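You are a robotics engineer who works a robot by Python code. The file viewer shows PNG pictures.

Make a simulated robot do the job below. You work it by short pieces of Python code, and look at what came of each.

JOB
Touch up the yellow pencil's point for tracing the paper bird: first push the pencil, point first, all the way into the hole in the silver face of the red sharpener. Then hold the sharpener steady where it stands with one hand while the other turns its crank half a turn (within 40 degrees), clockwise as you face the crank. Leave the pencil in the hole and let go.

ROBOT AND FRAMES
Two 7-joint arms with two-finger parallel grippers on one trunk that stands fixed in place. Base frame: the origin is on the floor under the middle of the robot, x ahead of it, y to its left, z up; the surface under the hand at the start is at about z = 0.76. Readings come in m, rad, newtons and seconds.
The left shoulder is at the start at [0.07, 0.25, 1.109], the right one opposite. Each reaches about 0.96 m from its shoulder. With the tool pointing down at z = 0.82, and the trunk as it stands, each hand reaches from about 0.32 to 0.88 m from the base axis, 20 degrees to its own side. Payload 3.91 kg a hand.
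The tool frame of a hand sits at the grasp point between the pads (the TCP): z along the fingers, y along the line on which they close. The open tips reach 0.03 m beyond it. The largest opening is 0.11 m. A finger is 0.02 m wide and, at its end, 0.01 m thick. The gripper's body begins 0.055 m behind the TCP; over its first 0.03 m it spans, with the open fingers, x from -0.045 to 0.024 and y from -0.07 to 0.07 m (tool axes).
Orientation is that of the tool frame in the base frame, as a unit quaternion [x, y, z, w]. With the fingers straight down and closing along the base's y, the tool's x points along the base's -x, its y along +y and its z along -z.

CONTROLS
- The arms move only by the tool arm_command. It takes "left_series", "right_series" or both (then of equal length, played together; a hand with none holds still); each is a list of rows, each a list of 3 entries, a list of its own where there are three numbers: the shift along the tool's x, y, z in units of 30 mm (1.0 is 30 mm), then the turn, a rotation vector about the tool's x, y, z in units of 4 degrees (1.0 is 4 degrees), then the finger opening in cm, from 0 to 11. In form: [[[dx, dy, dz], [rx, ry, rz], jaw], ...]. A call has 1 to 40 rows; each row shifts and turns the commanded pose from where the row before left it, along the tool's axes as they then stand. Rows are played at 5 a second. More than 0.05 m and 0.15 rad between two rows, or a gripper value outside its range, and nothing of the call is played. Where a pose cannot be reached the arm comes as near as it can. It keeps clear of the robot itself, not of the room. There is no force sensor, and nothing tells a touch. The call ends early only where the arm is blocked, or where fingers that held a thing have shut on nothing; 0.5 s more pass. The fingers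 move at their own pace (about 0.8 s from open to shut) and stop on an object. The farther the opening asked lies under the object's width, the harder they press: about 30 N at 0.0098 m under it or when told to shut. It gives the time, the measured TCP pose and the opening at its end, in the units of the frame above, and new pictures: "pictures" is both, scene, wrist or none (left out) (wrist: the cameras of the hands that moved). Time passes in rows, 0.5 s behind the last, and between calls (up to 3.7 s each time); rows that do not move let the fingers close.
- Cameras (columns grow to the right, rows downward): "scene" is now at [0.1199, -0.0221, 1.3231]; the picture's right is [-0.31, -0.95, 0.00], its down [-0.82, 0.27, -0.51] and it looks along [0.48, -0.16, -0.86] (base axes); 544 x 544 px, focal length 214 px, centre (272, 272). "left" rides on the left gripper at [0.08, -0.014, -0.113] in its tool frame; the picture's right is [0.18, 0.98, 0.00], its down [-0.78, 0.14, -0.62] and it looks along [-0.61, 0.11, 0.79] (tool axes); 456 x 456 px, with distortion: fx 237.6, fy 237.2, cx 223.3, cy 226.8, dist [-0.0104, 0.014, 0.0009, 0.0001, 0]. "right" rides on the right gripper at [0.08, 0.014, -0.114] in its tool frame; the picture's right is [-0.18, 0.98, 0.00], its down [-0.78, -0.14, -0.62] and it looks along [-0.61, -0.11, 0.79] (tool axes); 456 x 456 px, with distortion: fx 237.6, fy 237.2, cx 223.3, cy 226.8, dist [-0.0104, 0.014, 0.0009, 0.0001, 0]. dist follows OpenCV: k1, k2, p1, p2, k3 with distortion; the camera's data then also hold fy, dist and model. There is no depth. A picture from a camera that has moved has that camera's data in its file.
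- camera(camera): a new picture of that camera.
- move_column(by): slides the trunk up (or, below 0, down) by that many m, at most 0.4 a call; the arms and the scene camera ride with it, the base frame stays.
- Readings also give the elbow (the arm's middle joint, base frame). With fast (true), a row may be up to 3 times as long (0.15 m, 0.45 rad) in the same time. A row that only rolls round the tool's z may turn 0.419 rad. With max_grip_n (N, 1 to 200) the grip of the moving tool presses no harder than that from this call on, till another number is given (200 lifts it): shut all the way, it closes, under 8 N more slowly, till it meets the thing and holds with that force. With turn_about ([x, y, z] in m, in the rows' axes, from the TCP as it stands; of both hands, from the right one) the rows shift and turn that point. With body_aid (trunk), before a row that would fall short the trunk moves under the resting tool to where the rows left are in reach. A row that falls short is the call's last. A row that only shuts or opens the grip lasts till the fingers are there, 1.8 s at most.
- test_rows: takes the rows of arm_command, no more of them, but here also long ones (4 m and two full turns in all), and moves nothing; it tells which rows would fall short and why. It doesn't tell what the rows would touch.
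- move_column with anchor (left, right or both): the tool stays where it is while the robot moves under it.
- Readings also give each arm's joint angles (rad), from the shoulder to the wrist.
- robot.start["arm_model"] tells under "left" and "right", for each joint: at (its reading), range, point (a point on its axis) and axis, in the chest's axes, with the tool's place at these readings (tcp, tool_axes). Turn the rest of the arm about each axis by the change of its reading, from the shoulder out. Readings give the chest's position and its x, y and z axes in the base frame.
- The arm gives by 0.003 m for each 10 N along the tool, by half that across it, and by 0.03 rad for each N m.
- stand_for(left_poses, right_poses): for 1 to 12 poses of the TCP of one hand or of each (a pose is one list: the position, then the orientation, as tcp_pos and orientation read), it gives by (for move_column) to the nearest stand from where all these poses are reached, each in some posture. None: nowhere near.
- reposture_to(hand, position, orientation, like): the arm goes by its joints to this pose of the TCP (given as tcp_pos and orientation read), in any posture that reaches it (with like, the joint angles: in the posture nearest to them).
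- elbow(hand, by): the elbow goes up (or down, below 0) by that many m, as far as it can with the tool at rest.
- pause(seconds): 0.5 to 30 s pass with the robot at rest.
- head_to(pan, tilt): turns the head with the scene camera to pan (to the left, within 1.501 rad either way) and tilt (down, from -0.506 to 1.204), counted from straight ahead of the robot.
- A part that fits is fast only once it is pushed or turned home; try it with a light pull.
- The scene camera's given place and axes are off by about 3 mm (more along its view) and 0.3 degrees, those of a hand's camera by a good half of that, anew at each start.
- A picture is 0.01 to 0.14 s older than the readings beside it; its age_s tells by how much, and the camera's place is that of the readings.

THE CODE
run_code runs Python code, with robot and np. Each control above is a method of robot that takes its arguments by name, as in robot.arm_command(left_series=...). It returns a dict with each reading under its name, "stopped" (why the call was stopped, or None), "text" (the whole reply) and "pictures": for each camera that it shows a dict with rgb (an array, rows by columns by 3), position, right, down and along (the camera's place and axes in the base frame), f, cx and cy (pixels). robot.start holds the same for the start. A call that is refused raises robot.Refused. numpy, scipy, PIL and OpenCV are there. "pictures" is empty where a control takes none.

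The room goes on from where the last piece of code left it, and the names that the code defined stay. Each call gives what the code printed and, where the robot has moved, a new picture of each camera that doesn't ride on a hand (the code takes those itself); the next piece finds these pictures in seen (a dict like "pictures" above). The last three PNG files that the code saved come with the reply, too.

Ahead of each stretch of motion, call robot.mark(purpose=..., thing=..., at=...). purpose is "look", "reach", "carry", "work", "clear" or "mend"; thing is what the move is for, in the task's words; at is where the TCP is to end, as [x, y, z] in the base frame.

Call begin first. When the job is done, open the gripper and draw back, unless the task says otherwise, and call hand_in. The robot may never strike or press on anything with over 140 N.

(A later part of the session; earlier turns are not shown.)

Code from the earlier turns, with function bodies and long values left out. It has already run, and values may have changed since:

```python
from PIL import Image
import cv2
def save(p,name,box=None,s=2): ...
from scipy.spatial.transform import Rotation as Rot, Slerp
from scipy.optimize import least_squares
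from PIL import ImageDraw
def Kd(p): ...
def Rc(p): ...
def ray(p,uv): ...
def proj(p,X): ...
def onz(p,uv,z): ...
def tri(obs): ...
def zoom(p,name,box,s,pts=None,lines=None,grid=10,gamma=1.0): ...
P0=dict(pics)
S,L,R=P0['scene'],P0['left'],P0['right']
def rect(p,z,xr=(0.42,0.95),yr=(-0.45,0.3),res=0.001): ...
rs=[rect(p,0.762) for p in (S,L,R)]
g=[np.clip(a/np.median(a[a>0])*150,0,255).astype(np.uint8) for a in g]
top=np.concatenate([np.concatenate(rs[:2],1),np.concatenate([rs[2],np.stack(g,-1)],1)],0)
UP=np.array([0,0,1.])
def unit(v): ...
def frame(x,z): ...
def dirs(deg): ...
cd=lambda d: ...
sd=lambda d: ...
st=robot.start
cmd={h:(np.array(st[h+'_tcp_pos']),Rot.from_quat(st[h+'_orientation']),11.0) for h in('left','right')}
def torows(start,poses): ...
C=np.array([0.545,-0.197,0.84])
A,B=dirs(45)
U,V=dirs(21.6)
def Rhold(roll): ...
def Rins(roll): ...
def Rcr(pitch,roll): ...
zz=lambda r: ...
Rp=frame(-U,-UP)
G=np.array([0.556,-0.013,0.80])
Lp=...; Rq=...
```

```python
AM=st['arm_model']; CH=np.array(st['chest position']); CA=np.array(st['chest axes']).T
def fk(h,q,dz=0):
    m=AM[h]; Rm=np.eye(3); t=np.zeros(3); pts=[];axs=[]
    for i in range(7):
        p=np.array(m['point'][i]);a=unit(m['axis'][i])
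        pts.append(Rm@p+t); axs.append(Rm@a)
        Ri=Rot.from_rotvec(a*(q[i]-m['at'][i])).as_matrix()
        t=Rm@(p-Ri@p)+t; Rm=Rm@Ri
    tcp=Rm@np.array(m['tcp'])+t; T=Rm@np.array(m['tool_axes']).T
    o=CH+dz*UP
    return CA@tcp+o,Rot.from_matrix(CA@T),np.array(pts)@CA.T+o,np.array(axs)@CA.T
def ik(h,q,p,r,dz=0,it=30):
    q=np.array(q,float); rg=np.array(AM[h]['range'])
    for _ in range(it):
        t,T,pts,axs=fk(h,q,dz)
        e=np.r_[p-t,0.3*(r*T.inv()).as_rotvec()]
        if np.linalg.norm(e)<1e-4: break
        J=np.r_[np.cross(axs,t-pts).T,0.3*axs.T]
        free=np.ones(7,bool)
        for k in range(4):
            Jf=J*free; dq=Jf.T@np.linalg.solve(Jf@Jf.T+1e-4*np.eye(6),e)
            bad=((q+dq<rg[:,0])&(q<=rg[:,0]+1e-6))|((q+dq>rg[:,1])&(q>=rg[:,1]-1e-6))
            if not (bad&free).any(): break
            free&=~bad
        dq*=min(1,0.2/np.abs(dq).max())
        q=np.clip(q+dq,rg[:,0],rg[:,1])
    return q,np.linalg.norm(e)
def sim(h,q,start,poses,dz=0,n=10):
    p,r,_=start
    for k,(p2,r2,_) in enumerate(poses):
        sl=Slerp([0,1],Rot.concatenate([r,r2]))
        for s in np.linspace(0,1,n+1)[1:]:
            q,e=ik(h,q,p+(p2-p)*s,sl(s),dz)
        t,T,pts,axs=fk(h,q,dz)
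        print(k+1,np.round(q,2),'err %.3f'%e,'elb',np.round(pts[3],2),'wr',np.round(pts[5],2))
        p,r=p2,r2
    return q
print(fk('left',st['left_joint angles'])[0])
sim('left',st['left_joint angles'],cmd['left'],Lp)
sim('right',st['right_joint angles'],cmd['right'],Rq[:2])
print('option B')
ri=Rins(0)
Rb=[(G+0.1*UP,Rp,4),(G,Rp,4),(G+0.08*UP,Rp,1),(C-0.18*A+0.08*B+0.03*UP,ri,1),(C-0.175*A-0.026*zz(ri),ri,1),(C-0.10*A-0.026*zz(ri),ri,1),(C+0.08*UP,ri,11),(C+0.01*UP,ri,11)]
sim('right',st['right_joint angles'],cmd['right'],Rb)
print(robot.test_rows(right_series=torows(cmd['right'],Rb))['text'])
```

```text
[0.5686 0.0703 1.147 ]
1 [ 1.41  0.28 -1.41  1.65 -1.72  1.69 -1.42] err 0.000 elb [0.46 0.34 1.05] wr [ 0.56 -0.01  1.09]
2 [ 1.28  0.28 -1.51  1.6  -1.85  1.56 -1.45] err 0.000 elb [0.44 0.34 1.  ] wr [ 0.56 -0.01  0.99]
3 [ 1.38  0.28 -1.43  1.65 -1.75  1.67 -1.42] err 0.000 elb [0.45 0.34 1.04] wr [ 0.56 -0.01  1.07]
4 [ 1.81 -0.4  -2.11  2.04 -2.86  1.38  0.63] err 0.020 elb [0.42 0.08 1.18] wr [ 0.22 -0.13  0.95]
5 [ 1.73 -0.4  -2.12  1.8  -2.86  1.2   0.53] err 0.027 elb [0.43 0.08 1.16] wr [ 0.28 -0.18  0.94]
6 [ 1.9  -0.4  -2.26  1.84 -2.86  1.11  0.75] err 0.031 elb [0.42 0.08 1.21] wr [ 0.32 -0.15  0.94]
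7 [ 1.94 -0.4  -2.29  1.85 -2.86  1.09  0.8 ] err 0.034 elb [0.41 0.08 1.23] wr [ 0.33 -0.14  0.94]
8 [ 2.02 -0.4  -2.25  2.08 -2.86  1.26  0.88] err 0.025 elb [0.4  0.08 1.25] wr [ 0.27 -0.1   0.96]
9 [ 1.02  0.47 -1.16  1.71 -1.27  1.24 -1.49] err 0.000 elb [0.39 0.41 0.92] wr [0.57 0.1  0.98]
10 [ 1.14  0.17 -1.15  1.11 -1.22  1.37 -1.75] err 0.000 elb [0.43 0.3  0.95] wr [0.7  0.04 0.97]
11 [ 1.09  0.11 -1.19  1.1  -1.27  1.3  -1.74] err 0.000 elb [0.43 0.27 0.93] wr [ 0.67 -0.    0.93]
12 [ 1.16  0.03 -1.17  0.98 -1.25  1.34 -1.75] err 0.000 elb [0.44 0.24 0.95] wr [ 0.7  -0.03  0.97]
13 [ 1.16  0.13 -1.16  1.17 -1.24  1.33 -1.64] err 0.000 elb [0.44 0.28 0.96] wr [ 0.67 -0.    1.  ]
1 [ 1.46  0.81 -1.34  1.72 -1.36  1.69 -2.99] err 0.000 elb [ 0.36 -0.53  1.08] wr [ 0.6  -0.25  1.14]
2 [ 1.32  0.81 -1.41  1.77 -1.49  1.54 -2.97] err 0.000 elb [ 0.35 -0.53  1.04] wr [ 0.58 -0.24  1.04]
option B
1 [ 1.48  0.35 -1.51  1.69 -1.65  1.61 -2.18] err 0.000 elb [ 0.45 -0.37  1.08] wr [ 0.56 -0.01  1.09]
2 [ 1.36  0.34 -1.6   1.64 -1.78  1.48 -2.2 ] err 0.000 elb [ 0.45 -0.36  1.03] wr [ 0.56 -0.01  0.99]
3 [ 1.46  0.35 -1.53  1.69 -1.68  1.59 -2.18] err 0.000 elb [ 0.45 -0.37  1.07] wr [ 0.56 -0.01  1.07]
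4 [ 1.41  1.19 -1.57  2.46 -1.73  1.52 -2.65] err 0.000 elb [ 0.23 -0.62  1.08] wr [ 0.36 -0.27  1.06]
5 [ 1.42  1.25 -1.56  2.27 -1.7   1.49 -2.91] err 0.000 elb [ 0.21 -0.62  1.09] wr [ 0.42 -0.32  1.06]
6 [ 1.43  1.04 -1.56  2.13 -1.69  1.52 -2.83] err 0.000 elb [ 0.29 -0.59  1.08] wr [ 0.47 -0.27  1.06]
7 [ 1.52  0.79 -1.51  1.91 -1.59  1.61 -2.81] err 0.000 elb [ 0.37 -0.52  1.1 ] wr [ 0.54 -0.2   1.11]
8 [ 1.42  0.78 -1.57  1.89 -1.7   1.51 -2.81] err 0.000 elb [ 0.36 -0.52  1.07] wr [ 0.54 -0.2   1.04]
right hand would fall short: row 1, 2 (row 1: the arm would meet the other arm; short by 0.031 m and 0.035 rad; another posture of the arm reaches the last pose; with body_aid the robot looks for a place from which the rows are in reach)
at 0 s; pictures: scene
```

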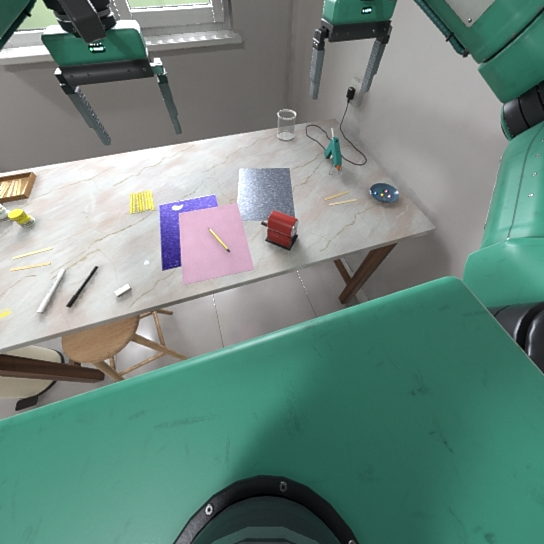

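```python
def best_posture(h,p,r,dz,seed):
    rg=np.array(AM[h]['range']); mid=rg.mean(1); hw=(rg[:,1]-rg[:,0])/2
    def f(q):
        t,T,pts,axs=fk(h,q,dz)
        mar=hw-np.abs(q-mid)
        return np.r_[100*(p-t),30*(r*T.inv()).as_rotvec(),0.2*np.maximum(0,0.5-mar)**2]
    s=least_squares(f,seed); q=s.x
    return q,(hw-np.abs(q-mid)).min(),fk(h,q,dz)[2]
for dz in (0,0.1,0.2,0.3):
    for roll in (30,45,60,75):
        ri=Rins(roll)
        q,m,pts=best_posture('left',C-0.175*A-0.026*zz(ri),ri,dz,[1.2,-0.3,-1.5,1.7,-2.3,1.2,-0.3])
        print(dz,roll,np.round(q,2),'margin %.2f'%m,'elb',np.round(pts[3],2),'wr',np.round(pts[5],2))
```

```text
0 30 [ 1.28 -0.29 -1.57  1.58 -2.31  1.41 -0.48] margin 0.11 elb [0.43 0.11 1.  ] wr [ 0.34 -0.24  1.03]
0 45 [ 1.33 -0.24 -1.71  1.72 -2.57  1.28 -0.24] margin 0.16 elb [0.44 0.13 1.01] wr [ 0.31 -0.21  0.99]
0 60 [ 1.6  -0.32 -2.02  1.78 -2.81  1.16  0.3 ] margin 0.05 elb [0.44 0.11 1.11] wr [ 0.29 -0.19  0.95]
0 75 [ 1.77 -0.5  -2.27  1.79 -3.03  1.28  0.78] margin -0.17 elb [0.41 0.04 1.16] wr [ 0.27 -0.17  0.9 ]
0.1 30 [ 1.06 -0.27 -1.63  1.49 -2.51  1.33 -0.54] margin 0.13 elb [0.4  0.12 1.02] wr [ 0.34 -0.24  1.03]
0.1 45 [ 1.27 -0.27 -1.92  1.6  -2.69  1.12 -0.1 ] margin 0.13 elb [0.43 0.12 1.09] wr [ 0.31 -0.21  0.99]
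0.1 60 [ 1.48 -0.4  -2.24  1.64 -2.96  1.1   0.48] margin -0.10 elb [0.43 0.08 1.17] wr [ 0.29 -0.19  0.95]
0.1 75 [ 1.56 -0.59 -2.49  1.61 -3.14  1.29  0.89] margin -0.28 elb [0.4  0.02 1.19] wr [ 0.27 -0.17  0.9 ]
0.2 30 [ 0.96 -0.28 -1.77  1.33 -2.59  1.14 -0.52] margin 0.12 elb [0.38 0.12 1.09] wr [ 0.34 -0.24  1.03]
0.2 45 [ 1.18 -0.33 -2.12  1.42 -2.8   0.97  0.05] margin 0.06 elb [0.41 0.1  1.16] wr [ 0.31 -0.21  0.99]
0.2 60 [ 1.31 -0.48 -2.44  1.43 -3.08  1.03  0.62] margin -0.22 elb [0.4  0.05 1.2 ] wr [ 0.29 -0.19  0.95]
0.2 75 [ 1.29 -0.62 -2.7   1.36 -3.24  1.25  0.95] margin -0.37 elb [0.37 0.01 1.2 ] wr [ 0.27 -0.17  0.9 ]
0.3 30 [ 0.85 -0.33 -1.89  1.08 -2.65  0.93 -0.5 ] margin 0.07 elb [0.35 0.1  1.16] wr [ 0.34 -0.24  1.03]
0.3 45 [ 1.03 -0.4  -2.3   1.15 -2.92  0.81  0.17] margin -0.06 elb [0.37 0.08 1.21] wr [ 0.31 -0.21  0.99]
0.3 60 [ 1.08 -0.53 -2.63  1.13 -3.2   0.93  0.74] margin -0.33 elb [0.36 0.04 1.23] wr [ 0.29 -0.19  0.95]
0.3 75 [ 0.98 -0.62 -2.89  1.   -3.35  1.14  1.01] margin -0.48 elb [0.33 0.01 1.21] wr [ 0.27 -0.17  0.9 ]
at 0 s; pictures: none, as the robot has not moved
```

```python
for rr,rl,pc in ((0,45,(50,20)),(10,45,(50,0)),(20,45,(50,20)),(20,50,(60,20)),(20,55,(70,0)),(25,40,(80,0))):
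    rh=Rhold(rr); ph=C-0.018*zz(rh)
    ri=Rins(rl); rc=Rcr(*pc)
    kn=lambda th:C+0.068*A+0.032*(-cd(th)*UP-sd(th)*B)-0.02*zz(rc)
    Lp=[(G+0.1*UP,Rp,4),(G,Rp,4),(G+0.08*UP,Rp,1),(C-0.18*A+0.08*B+0.03*UP,Rins(rl*0.7),1),(C-0.175*A-0.026*zz(ri),ri,1),(C-0.11*A-0.026*zz(ri),ri,1),(C-0.09*A-0.026*zz(ri),ri,1),(C-0.11*A-0.07*zz(ri),ri,3),(C-0.02*A+0.17*B+0.03*UP,Rins(30),3),(C+0.1*A+0.12*B+0.03*UP,rc,3),(kn(0)-0.06*zz(rc),rc,3),(kn(0),rc,3),(kn(90),rc,1),(kn(180),rc,1)]
    Rq=[(ph-0.1*zz(rh),rh,11)]+[(ph,rh,6.4)]*(len(Lp)-1)
    r=robot.test_rows(left_series=torows(cmd['left'],Lp),right_series=torows(cmd['right'],Rq))
    print(rr,rl,pc,r['text'])
```

```text
0 45 (50, 20) every row is in reach
10 45 (50, 0) every row is in reach
20 45 (50, 20) every row is in reach
20 50 (60, 20) every row is in reach
20 55 (70, 0) every row is in reach
25 40 (80, 0) left hand would fall short: row 11, 13 (row 11: the arm is stretched; short by 0.013 m and 0.0 rad; another posture of the arm reaches the last pose; with body_aid the robot looks for a place from which the rows are in reach)
right hand would fall short: row 1, 2, 3, 4, 5, 6, 7, 8, 9, 10, 11, 12, 13, 14 (row 1: joint 6, 7 at its end (1 is at the shoulder); short by 0.004 m and 0.017 rad; another posture of the arm reaches the last pose; with body_aid the robot looks for a place from which the rows are in reach)
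at 0 s; pictures: scene
```

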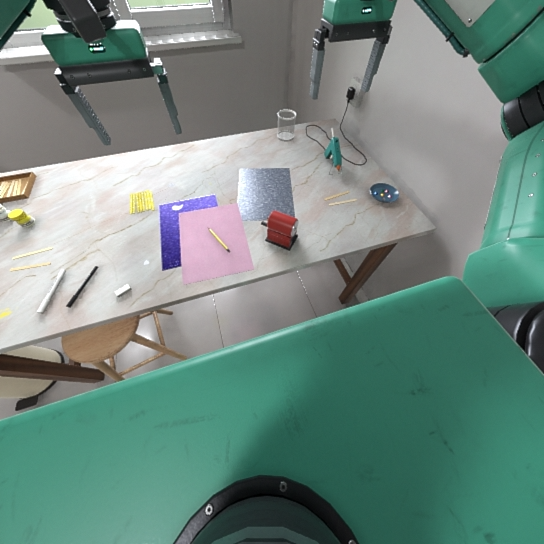

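```python
def model(C,yaw,zt=0.76,hl=0.041,rad=0.032,bl=0.044,bw=0.035,bt=0.006):
    A,B=dirs(yaw); th=np.linspace(0,2*np.pi,41); Ls=[]
    circ=lambda c,r:[c+r*(np.cos(t)*B+np.sin(t)*UP) for t in th]
    Ls+=[circ(C+hl*A,rad),circ(C-hl*A,rad),circ(C-(hl+0.003)*A,0.005)]
    c0=np.array([C[0],C[1],zt+bt])
    Ls.append([c0+s*bl*A+t*bw*B for s,t in((1,1),(1,-1),(-1,-1),(-1,1),(1,1))])
    return Ls
print('hub',tri([(L,(66,73)),(S,(269.5,220))]))
print('hole',tri([(R,(283,17)),(S,(294.4,229))]))
Ls=model(C,45)
zoom(P0['scene'],'a.png',(252,202,308,258),14,lines=Ls)
zoom(P0['left'],'l.png',(0,0,112,112),7,lines=Ls)
zoom(P0['right'],'r.png',(255,0,355,100),8,lines=Ls)
```

```text
hub (array([ 0.5697, -0.1626,  0.8397]), [array([ 1.74, -0.3 ]), array([ 0.53, -0.57])])
hole (array([ 0.5191, -0.2284,  0.8255]), [array([2.57, 1.69]), array([1.28, 0.46])])
at 0 s; pictures: a.png, l.png, r.png
```

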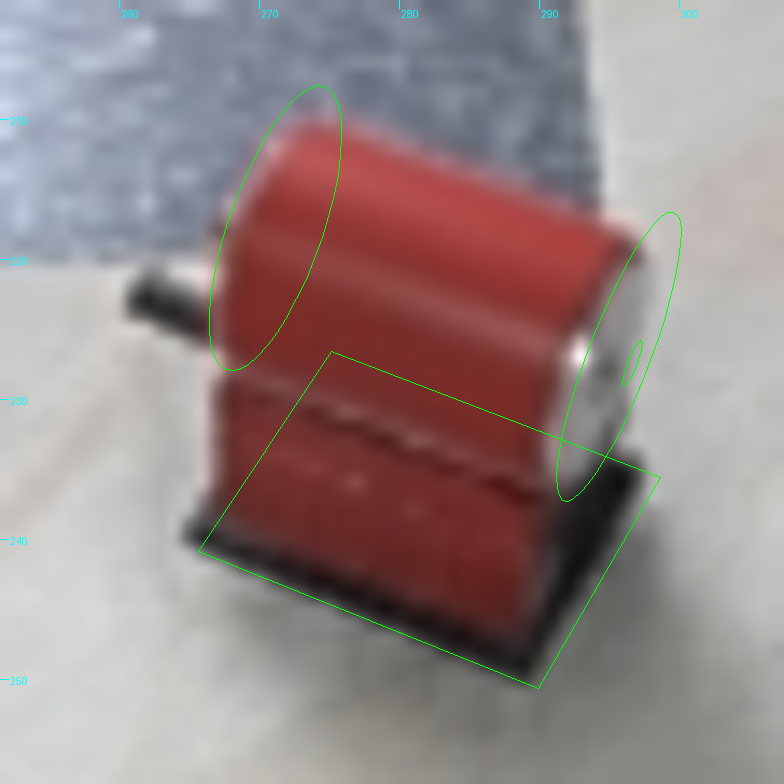

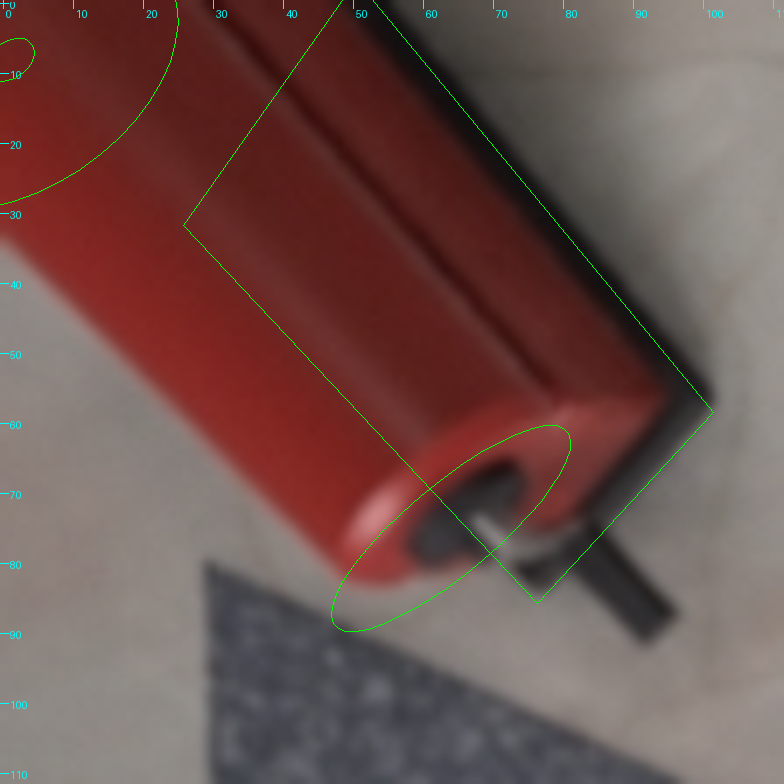

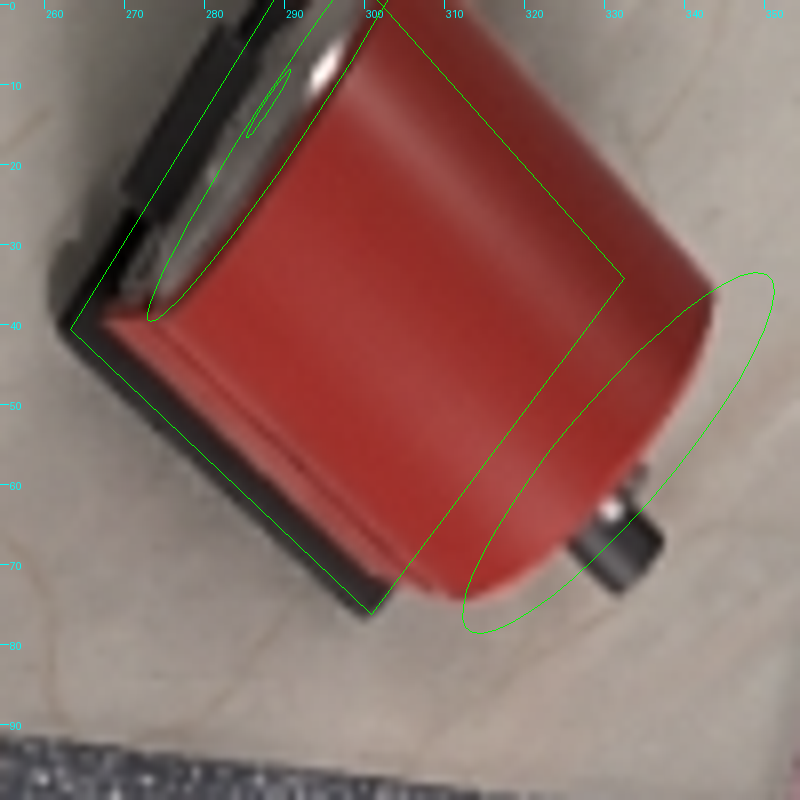

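```python
from scipy.interpolate import CubicSpline, PchipInterpolator
from scipy.spatial.transform import RotationSpline
def path(start,wps,n=None,v=0.03,w=0.10):
    P=np.array([start[0]]+[a[0] for a in wps]); Rs=Rot.concatenate([start[1]]+[a[1] for a in wps]); J=[start[2]]+[a[2] for a in wps]
    d=[max(np.linalg.norm(P[i+1]-P[i])/v,(Rs[i].inv()*Rs[i+1]).magnitude()/w,1e-3) for i in range(len(wps))]
    s=np.r_[0,np.cumsum(d)]
    if n is None: n=max(2,int(np.ceil(s[-1]))+2)
    k=np.arange(n)+0.5; vel=np.minimum(1,np.minimum(k,n-k)/2.0); u=np.cumsum(vel); u=u/u[-1]*s[-1]; u[-1]=s[-1]
    # interpolate in sharpener-aligned axes so that legs do not overshoot
    M=np.array([A,B,UP]); f=PchipInterpolator(s,P@M.T); sl=Slerp(s,Rs)
    return [(f(x)@M,sl(x),float(np.interp(x,s,J))) for x in u]
LOG=[]
def go(left=None,right=None,test=False,pictures='wrist',**kw):
    a={}
    if left and right:
        n=max(len(left),len(right)); left=left+[left[-1]]*(n-len(left)); right=right+[right[-1]]*(n-len(right))
    if left: a['left_series']=torows(cmd['left'],left)
    if right: a['right_series']=torows(cmd['right'],right)
    t=robot.test_rows(**a)['text']
    if test or t!='every row is in reach':
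        print('TEST',len(left or right),t); return None
    r=robot.arm_command(**a,pictures=pictures,**kw)
    for h,ps in(('left',left),('right',right)):
        if ps:
            cmd[h]=ps[-1]
            print(h,'pos',r[h+'_tcp_pos'],'err mm',1000*(np.array(r[h+'_tcp_pos'])-ps[-1][0]),'rot err deg',np.degrees((Rot.from_quat(r[h+'_orientation'])*ps[-1][1].inv()).as_rotvec()),'w',r[h+'_width'],'q',r[h+'_joint angles'],'elbow',r[h+'_elbow'])
    print('t',r['t'],'stopped',r['stopped'])
    LOG.append(r); return r
def snap(cams=('scene','left','right')):
    return {c:robot.camera(camera=c)['pictures'][c] for c in cams}
C=np.array([0.545,-0.197,0.834])
rh=Rhold(15)
G=np.array([0.555,-0.0135,0.795])
robot.mark(purpose='reach',thing='yellow pencil (left hand) and red sharpener (right hand)',at=[0.555,-0.0135,0.795])
lp=path(cmd['left'],[(G+0.075*UP,Rp,4.0)],n=12)
rp=path(cmd['right'],[(C-0.11*zz(rh),rh,11.0)],n=12)
r=go(lp,rp)
if r:
    P1=snap()
    zoom(P1['left'],'l.png',(0,0,456,456),2.2,grid=50); zoom(P1['right'],'r.png',(0,0,456,456),2.2,grid=50)
```

```text
left pos [0.5554, -0.0138, 0.8715] err mm [ 0.4 -0.3  1.5] rot err deg [0.     0.     0.1884] w 0.0391 q [1.522, 0.291, -1.632, 1.662, -1.628, 1.499, -1.389] elbow [0.4567, 0.3462, 1.0952]
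right pos [0.5646, -0.2142, 0.94] err mm [-0.5314  2.9314 -0.2518] rot err deg [ 0.0873 -0.0902  0.0454] w 0.11 q [1.555, 0.827, -1.51, 1.751, -1.318, 1.58, -2.997] elbow [0.3542, -0.5309, 1.1092]
t 3.9 stopped None
at 4 s; pictures: scene, l.png, r.png
```

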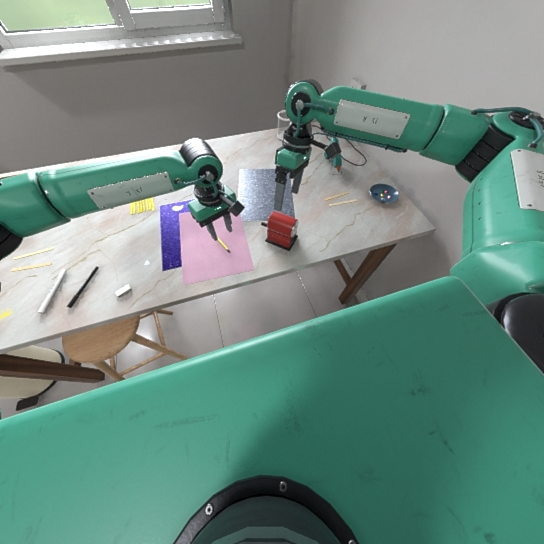

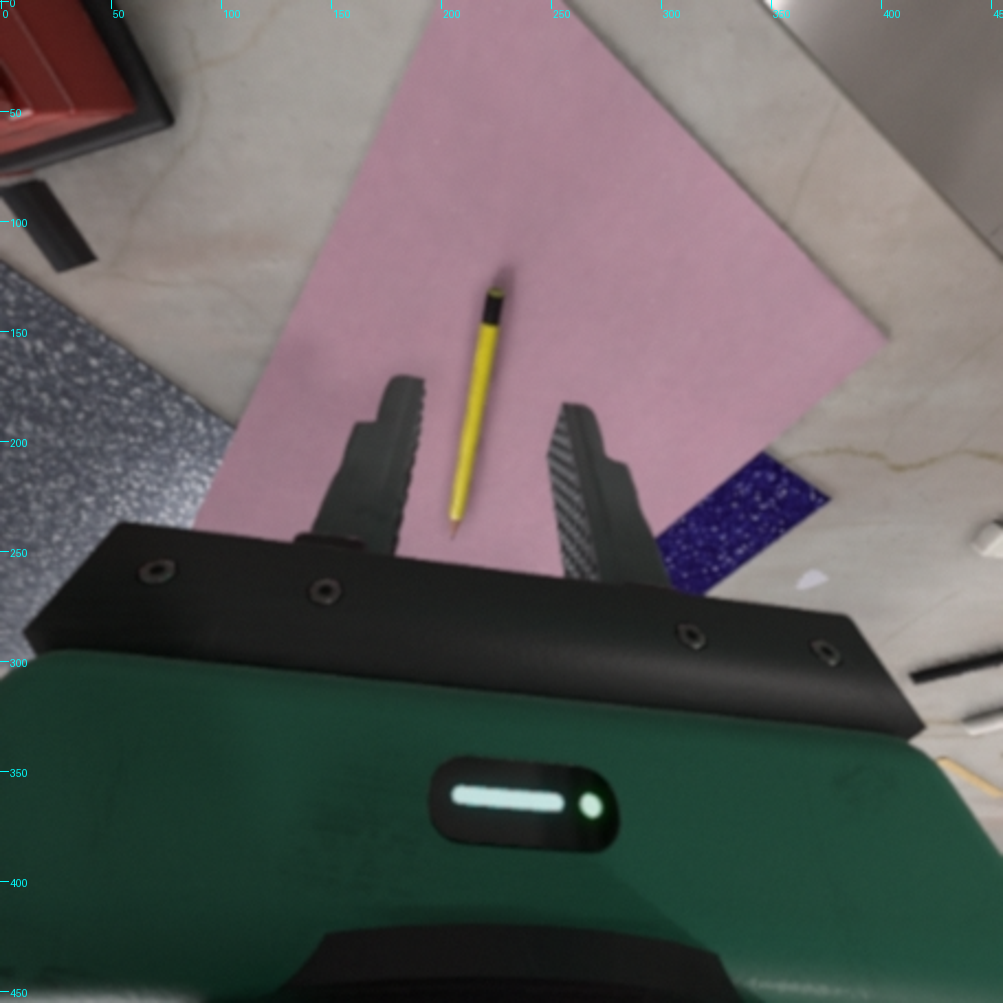

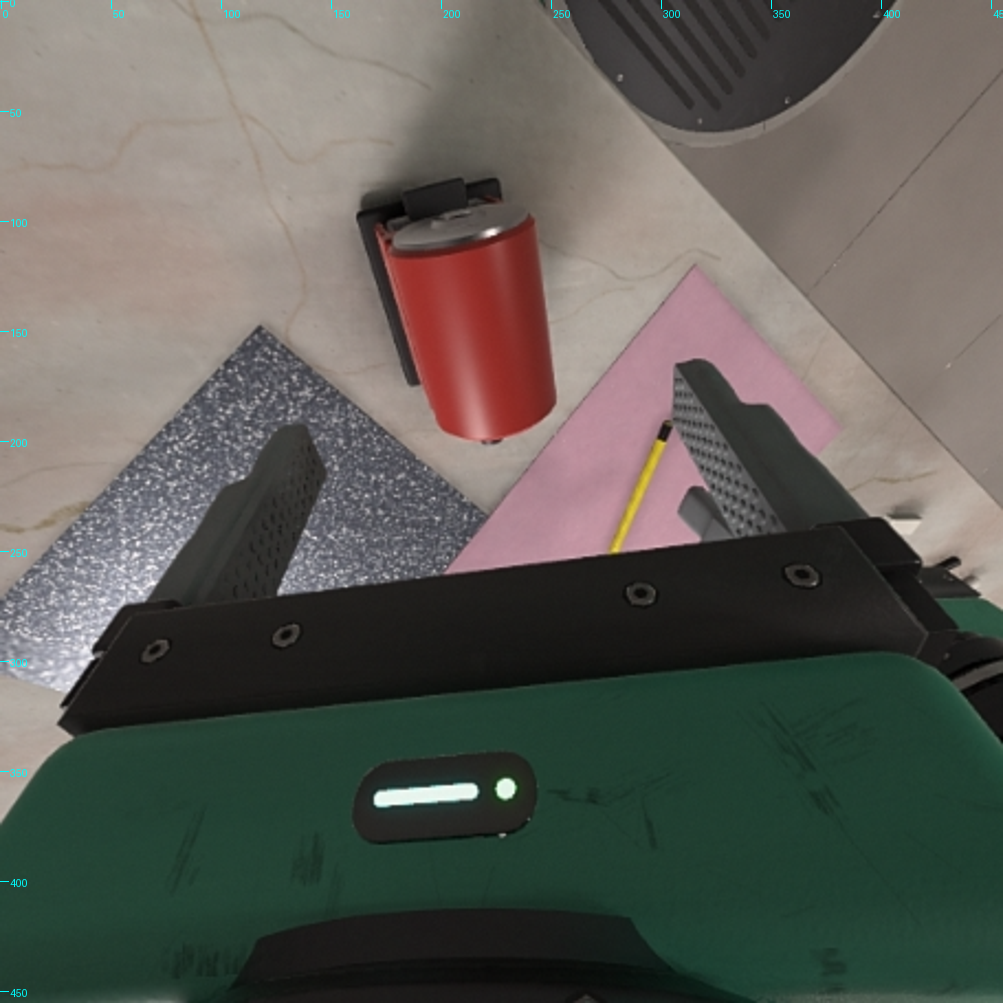

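```python
S1,L1,R1=P1['scene'],P1['left'],P1['right']
print(r['text'])
for p in (S1,L1,R1): print({k:v for k,v in p.items() if k in('position','right','along')})
zoom(L1,'a.png',(160,120,290,250),8)
zoom(L1,'b.png',(0,0,130,130),8,gamma=0.7)
zoom(R1,'c.png',(140,75,270,205),8,gamma=0.7)
```

```text
t: 3.9
left_tcp_pos: [0.5554, -0.0138, 0.8715]
left_orientation: [-0.189, 0.982, 0.0, 0.0]
left_width: 0.0391
left_joint angles: [1.522, 0.291, -1.632, 1.662, -1.628, 1.499, -1.389]
left_elbow: [0.4567, 0.3462, 1.0952]
right_tcp_pos: [0.5646, -0.2142, 0.94]
right_orientation: [-0.38, 0.916, 0.121, -0.049]
right_width: 0.11
right_joint angles: [1.555, 0.827, -1.51, 1.751, -1.318, 1.58, -2.997]
right_elbow: [0.3542, -0.5309, 1.1092]
left joints allow a turn about the tool's z of: [1.571, -4.363]
right joints allow a turn about the tool's z of: [6.283, 0.0]
trunk travel left (down, up): [-0.544, 0.396]
chest position: [0.0055, -0.0016, 1.1098]
chest axes: [[1.0, 0.0, -0.0042], [0.0, 1.0, 0.001], [0.0042, -0.001, 1.0]]
head pan, tilt: [-0.314, 1.035]
{'position': array([ 0.1198, -0.0222,  1.3256]), 'right': array([-0.3096, -0.9509,  0.0004]), 'along': array([ 0.4823, -0.1574, -0.8618])}
{'position': array([ 0.4855, -0.0554,  0.9849]), 'right': array([-0.5296,  0.8483, -0.0007]), 'along': array([ 0.5221,  0.3254, -0.7883])}
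{'position': array([ 0.5181, -0.282 ,  1.0518]), 'right': array([-0.5458,  0.7973,  0.2576]), 'along': array([ 0.3588,  0.5002, -0.788 ])}
at 4 s; pictures: a.png, b.png, c.png
```

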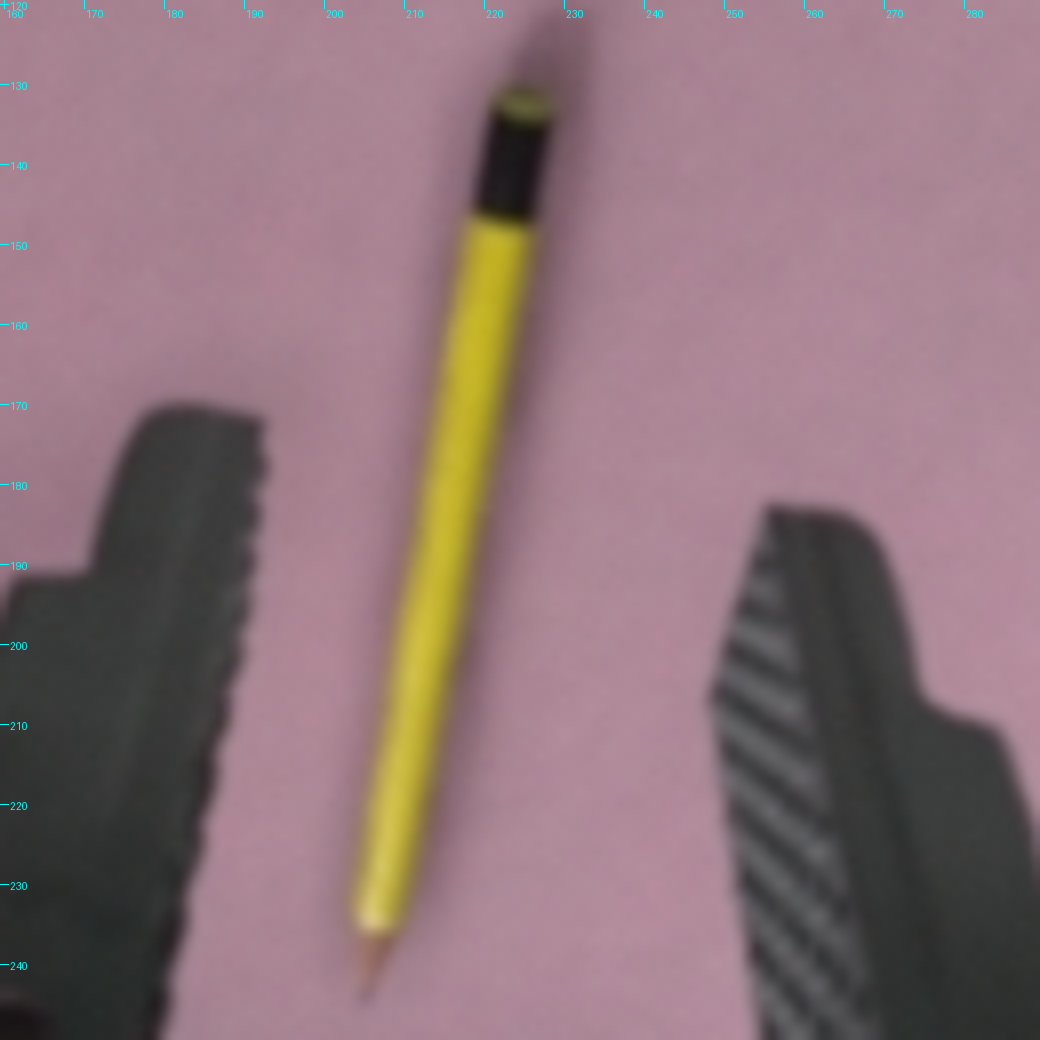

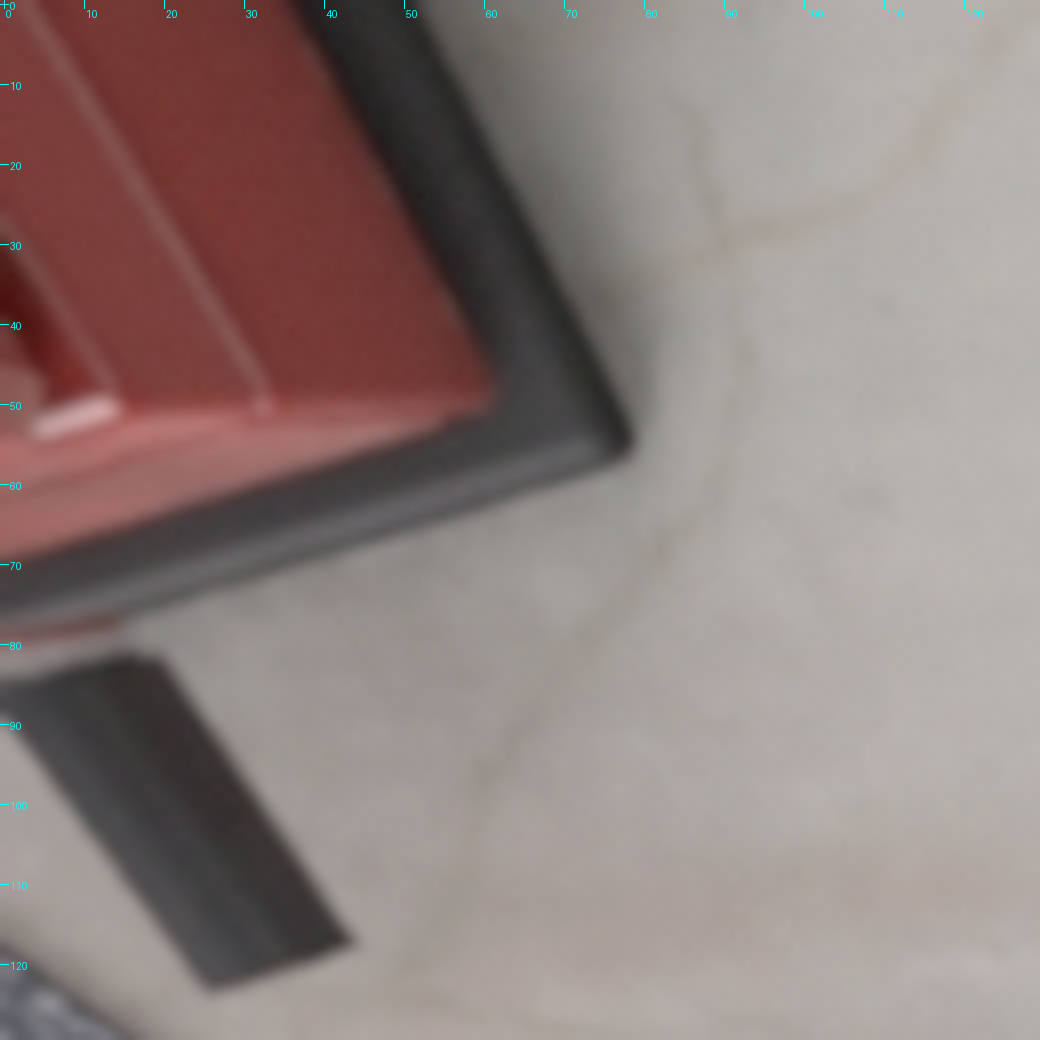

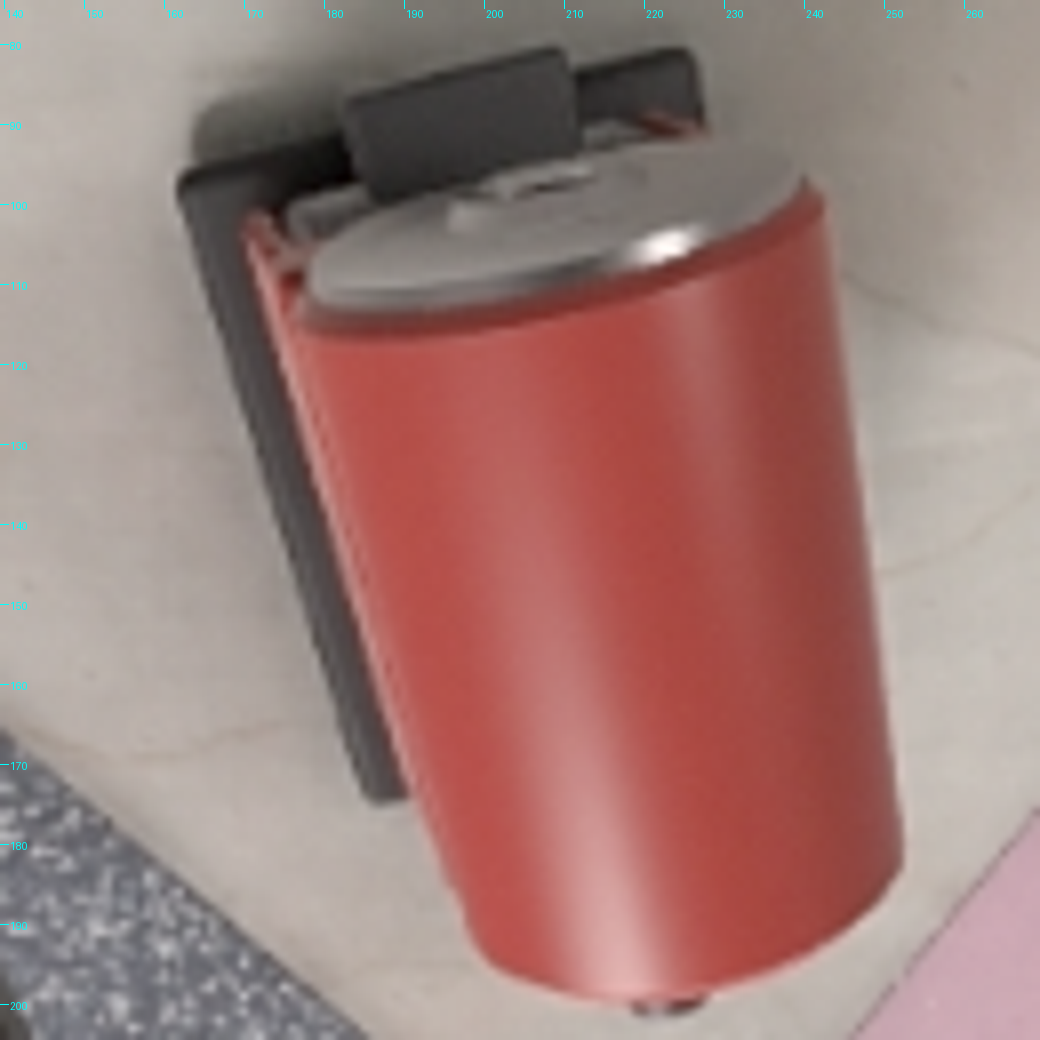

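```python
def toolpose(r,h): return np.array(r[h+'_tcp_pos']),Rot.from_quat(r[h+'_orientation'])
r1=LOG[-1]
p,T=toolpose(r1,'left')
print(proj(L1,p+T.apply([[0.01,-0.0196,0.03],[0.01,0.0196,0.03],[-0.01,0.0196,0.03]])))
def intool(pic,r,h):
    p,T=toolpose(r,h); q=dict(pic); q['position']=T.inv().apply(pic['position']-p)
    for k in('right','down','along'): q[k]=T.inv().apply(pic[k])
    return q
Lt=intool(L1,r1,'left'); Rt=intool(R1,r1,'right'); print(Lt['position'],Rt['position'],intool(L,st,'left')['position'],intool(R,st,'right')['position'])
def ony(p,uv,y):
    o,v=ray(p,uv); return o+v*(y-o[1])/v[1]
print(ony(Lt,(255,182.3),0.0196),ony(Lt,(248,206),0.0196),onz(Lt,(192.5,172),0.03),onz(Lt,(255,182.3),0.03),onz(Lt,(248,206),0.03))
print('open',ony(Lt,(306.5,191.5),0.055),ony(Lt,(297,214.5),0.055),ony(Lt,(135,161.5),-0.055),ony(Lt,(137,189.5),-0.055))
views={'S':S,'L':L,'R':R,'L1':L1,'R1':R1}
RS={k:rect(p,0.762) for k,p in views.items()}
top=np.concatenate([np.concatenate([RS['L'],RS['R']],1),np.concatenate([RS['L1'],RS['R1']],1)],0)
Image.fromarray(top).save('a.png')
```

```text
[[193.9537 173.869 ]
 [252.2898 183.4277]
 [245.3451 207.9542]]
[ 0.0803 -0.0127 -0.1134] [ 0.0806  0.0145 -0.112 ] [ 0.0796 -0.0143 -0.1121] [ 0.0807  0.015  -0.1122]
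[0.0144 0.0196 0.0233] [-0.0041  0.0196  0.0236] [ 0.0111 -0.0207  0.03  ] [0.0111 0.0212 0.03  ] [-0.008   0.0211  0.03  ]
open [0.0134 0.055  0.0243] [-0.0046  0.055   0.0232] [ 0.0152 -0.055   0.0232] [-0.0049 -0.055   0.0244]
at 4 s; pictures: a.png
```

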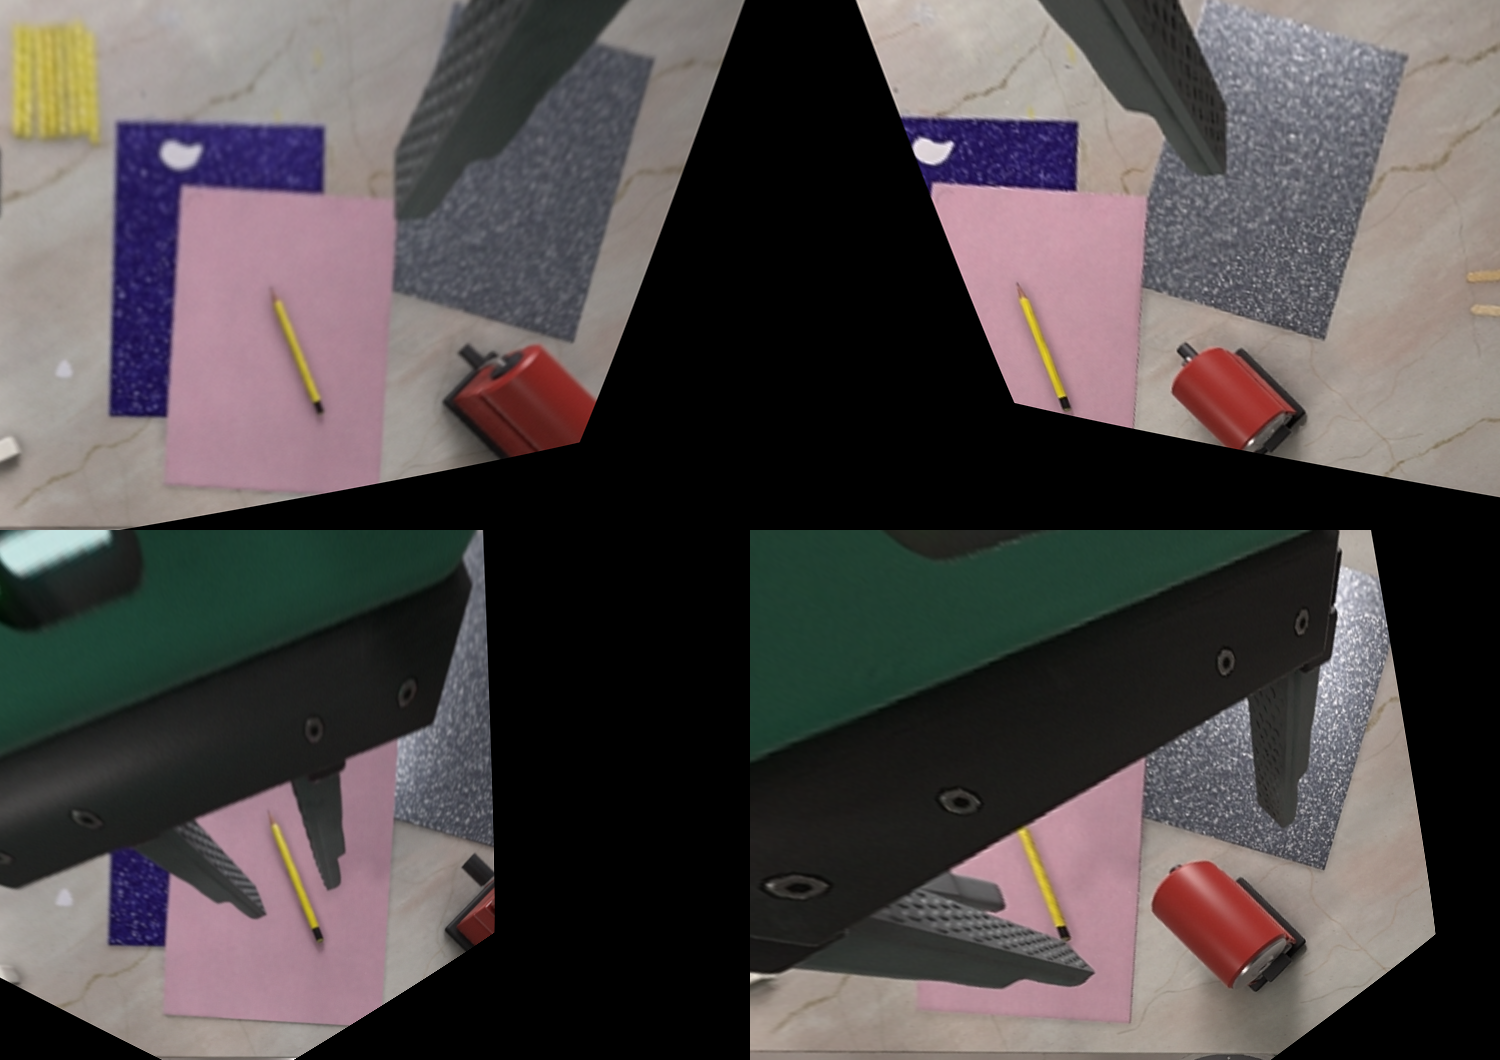

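```python
def multi(items,name,s=12,half=15,cols=4,gamma=0.8):
    ims=[]
    for p,uv in items:
        u,v=int(round(uv[0])),int(round(uv[1]))
        zoom(p,'/tmp/_t.bmp',(u-half,v-half,u+half,v+half),s,grid=5,gamma=gamma)
        im=Image.open('/tmp/_t.bmp').convert('RGB'); d=ImageDraw.Draw(im)
        x,y=(uv[0]-u+half+.5)*s,(uv[1]-v+half+.5)*s; d.ellipse([x-3,y-3,x+3,y+3],outline=(0,255,0)); ims.append(im)
    W=2*half*s; out=Image.new('RGB',(W*cols,W*(-(-len(ims)//cols))))
    for i,im in enumerate(ims): out.paste(im,((i%cols)*W,(i//cols)*W))
    out.save(name)
multi([(L,(306.5,191.5)),(L,(297,214.5)),(L,(135,161.5)),(L,(137,189.5)),(R1,(306,165)),(R1,(305,190)),(R1,(138,193)),(R1,(148,214)),(R1,(309,232)),(R1,(313,222)),(R1,(302.5,191.5)),(R1,(300,199))],'a.png')
multi([(L,(274,31.5)),(L1,(404,153)),(R1,(383,196)),(S,(181.5,284.5)),(R1,(316,120)),(S,(253.5,269)),(R1,(117.5,146.5)),(R,(255,91.5)),(L,(292,87)),(L1,(377,225.5)),(L,(262,80)),(L1,(346,204))],'b.png')
```

```text
at 4 s; pictures: a.png, b.png
```

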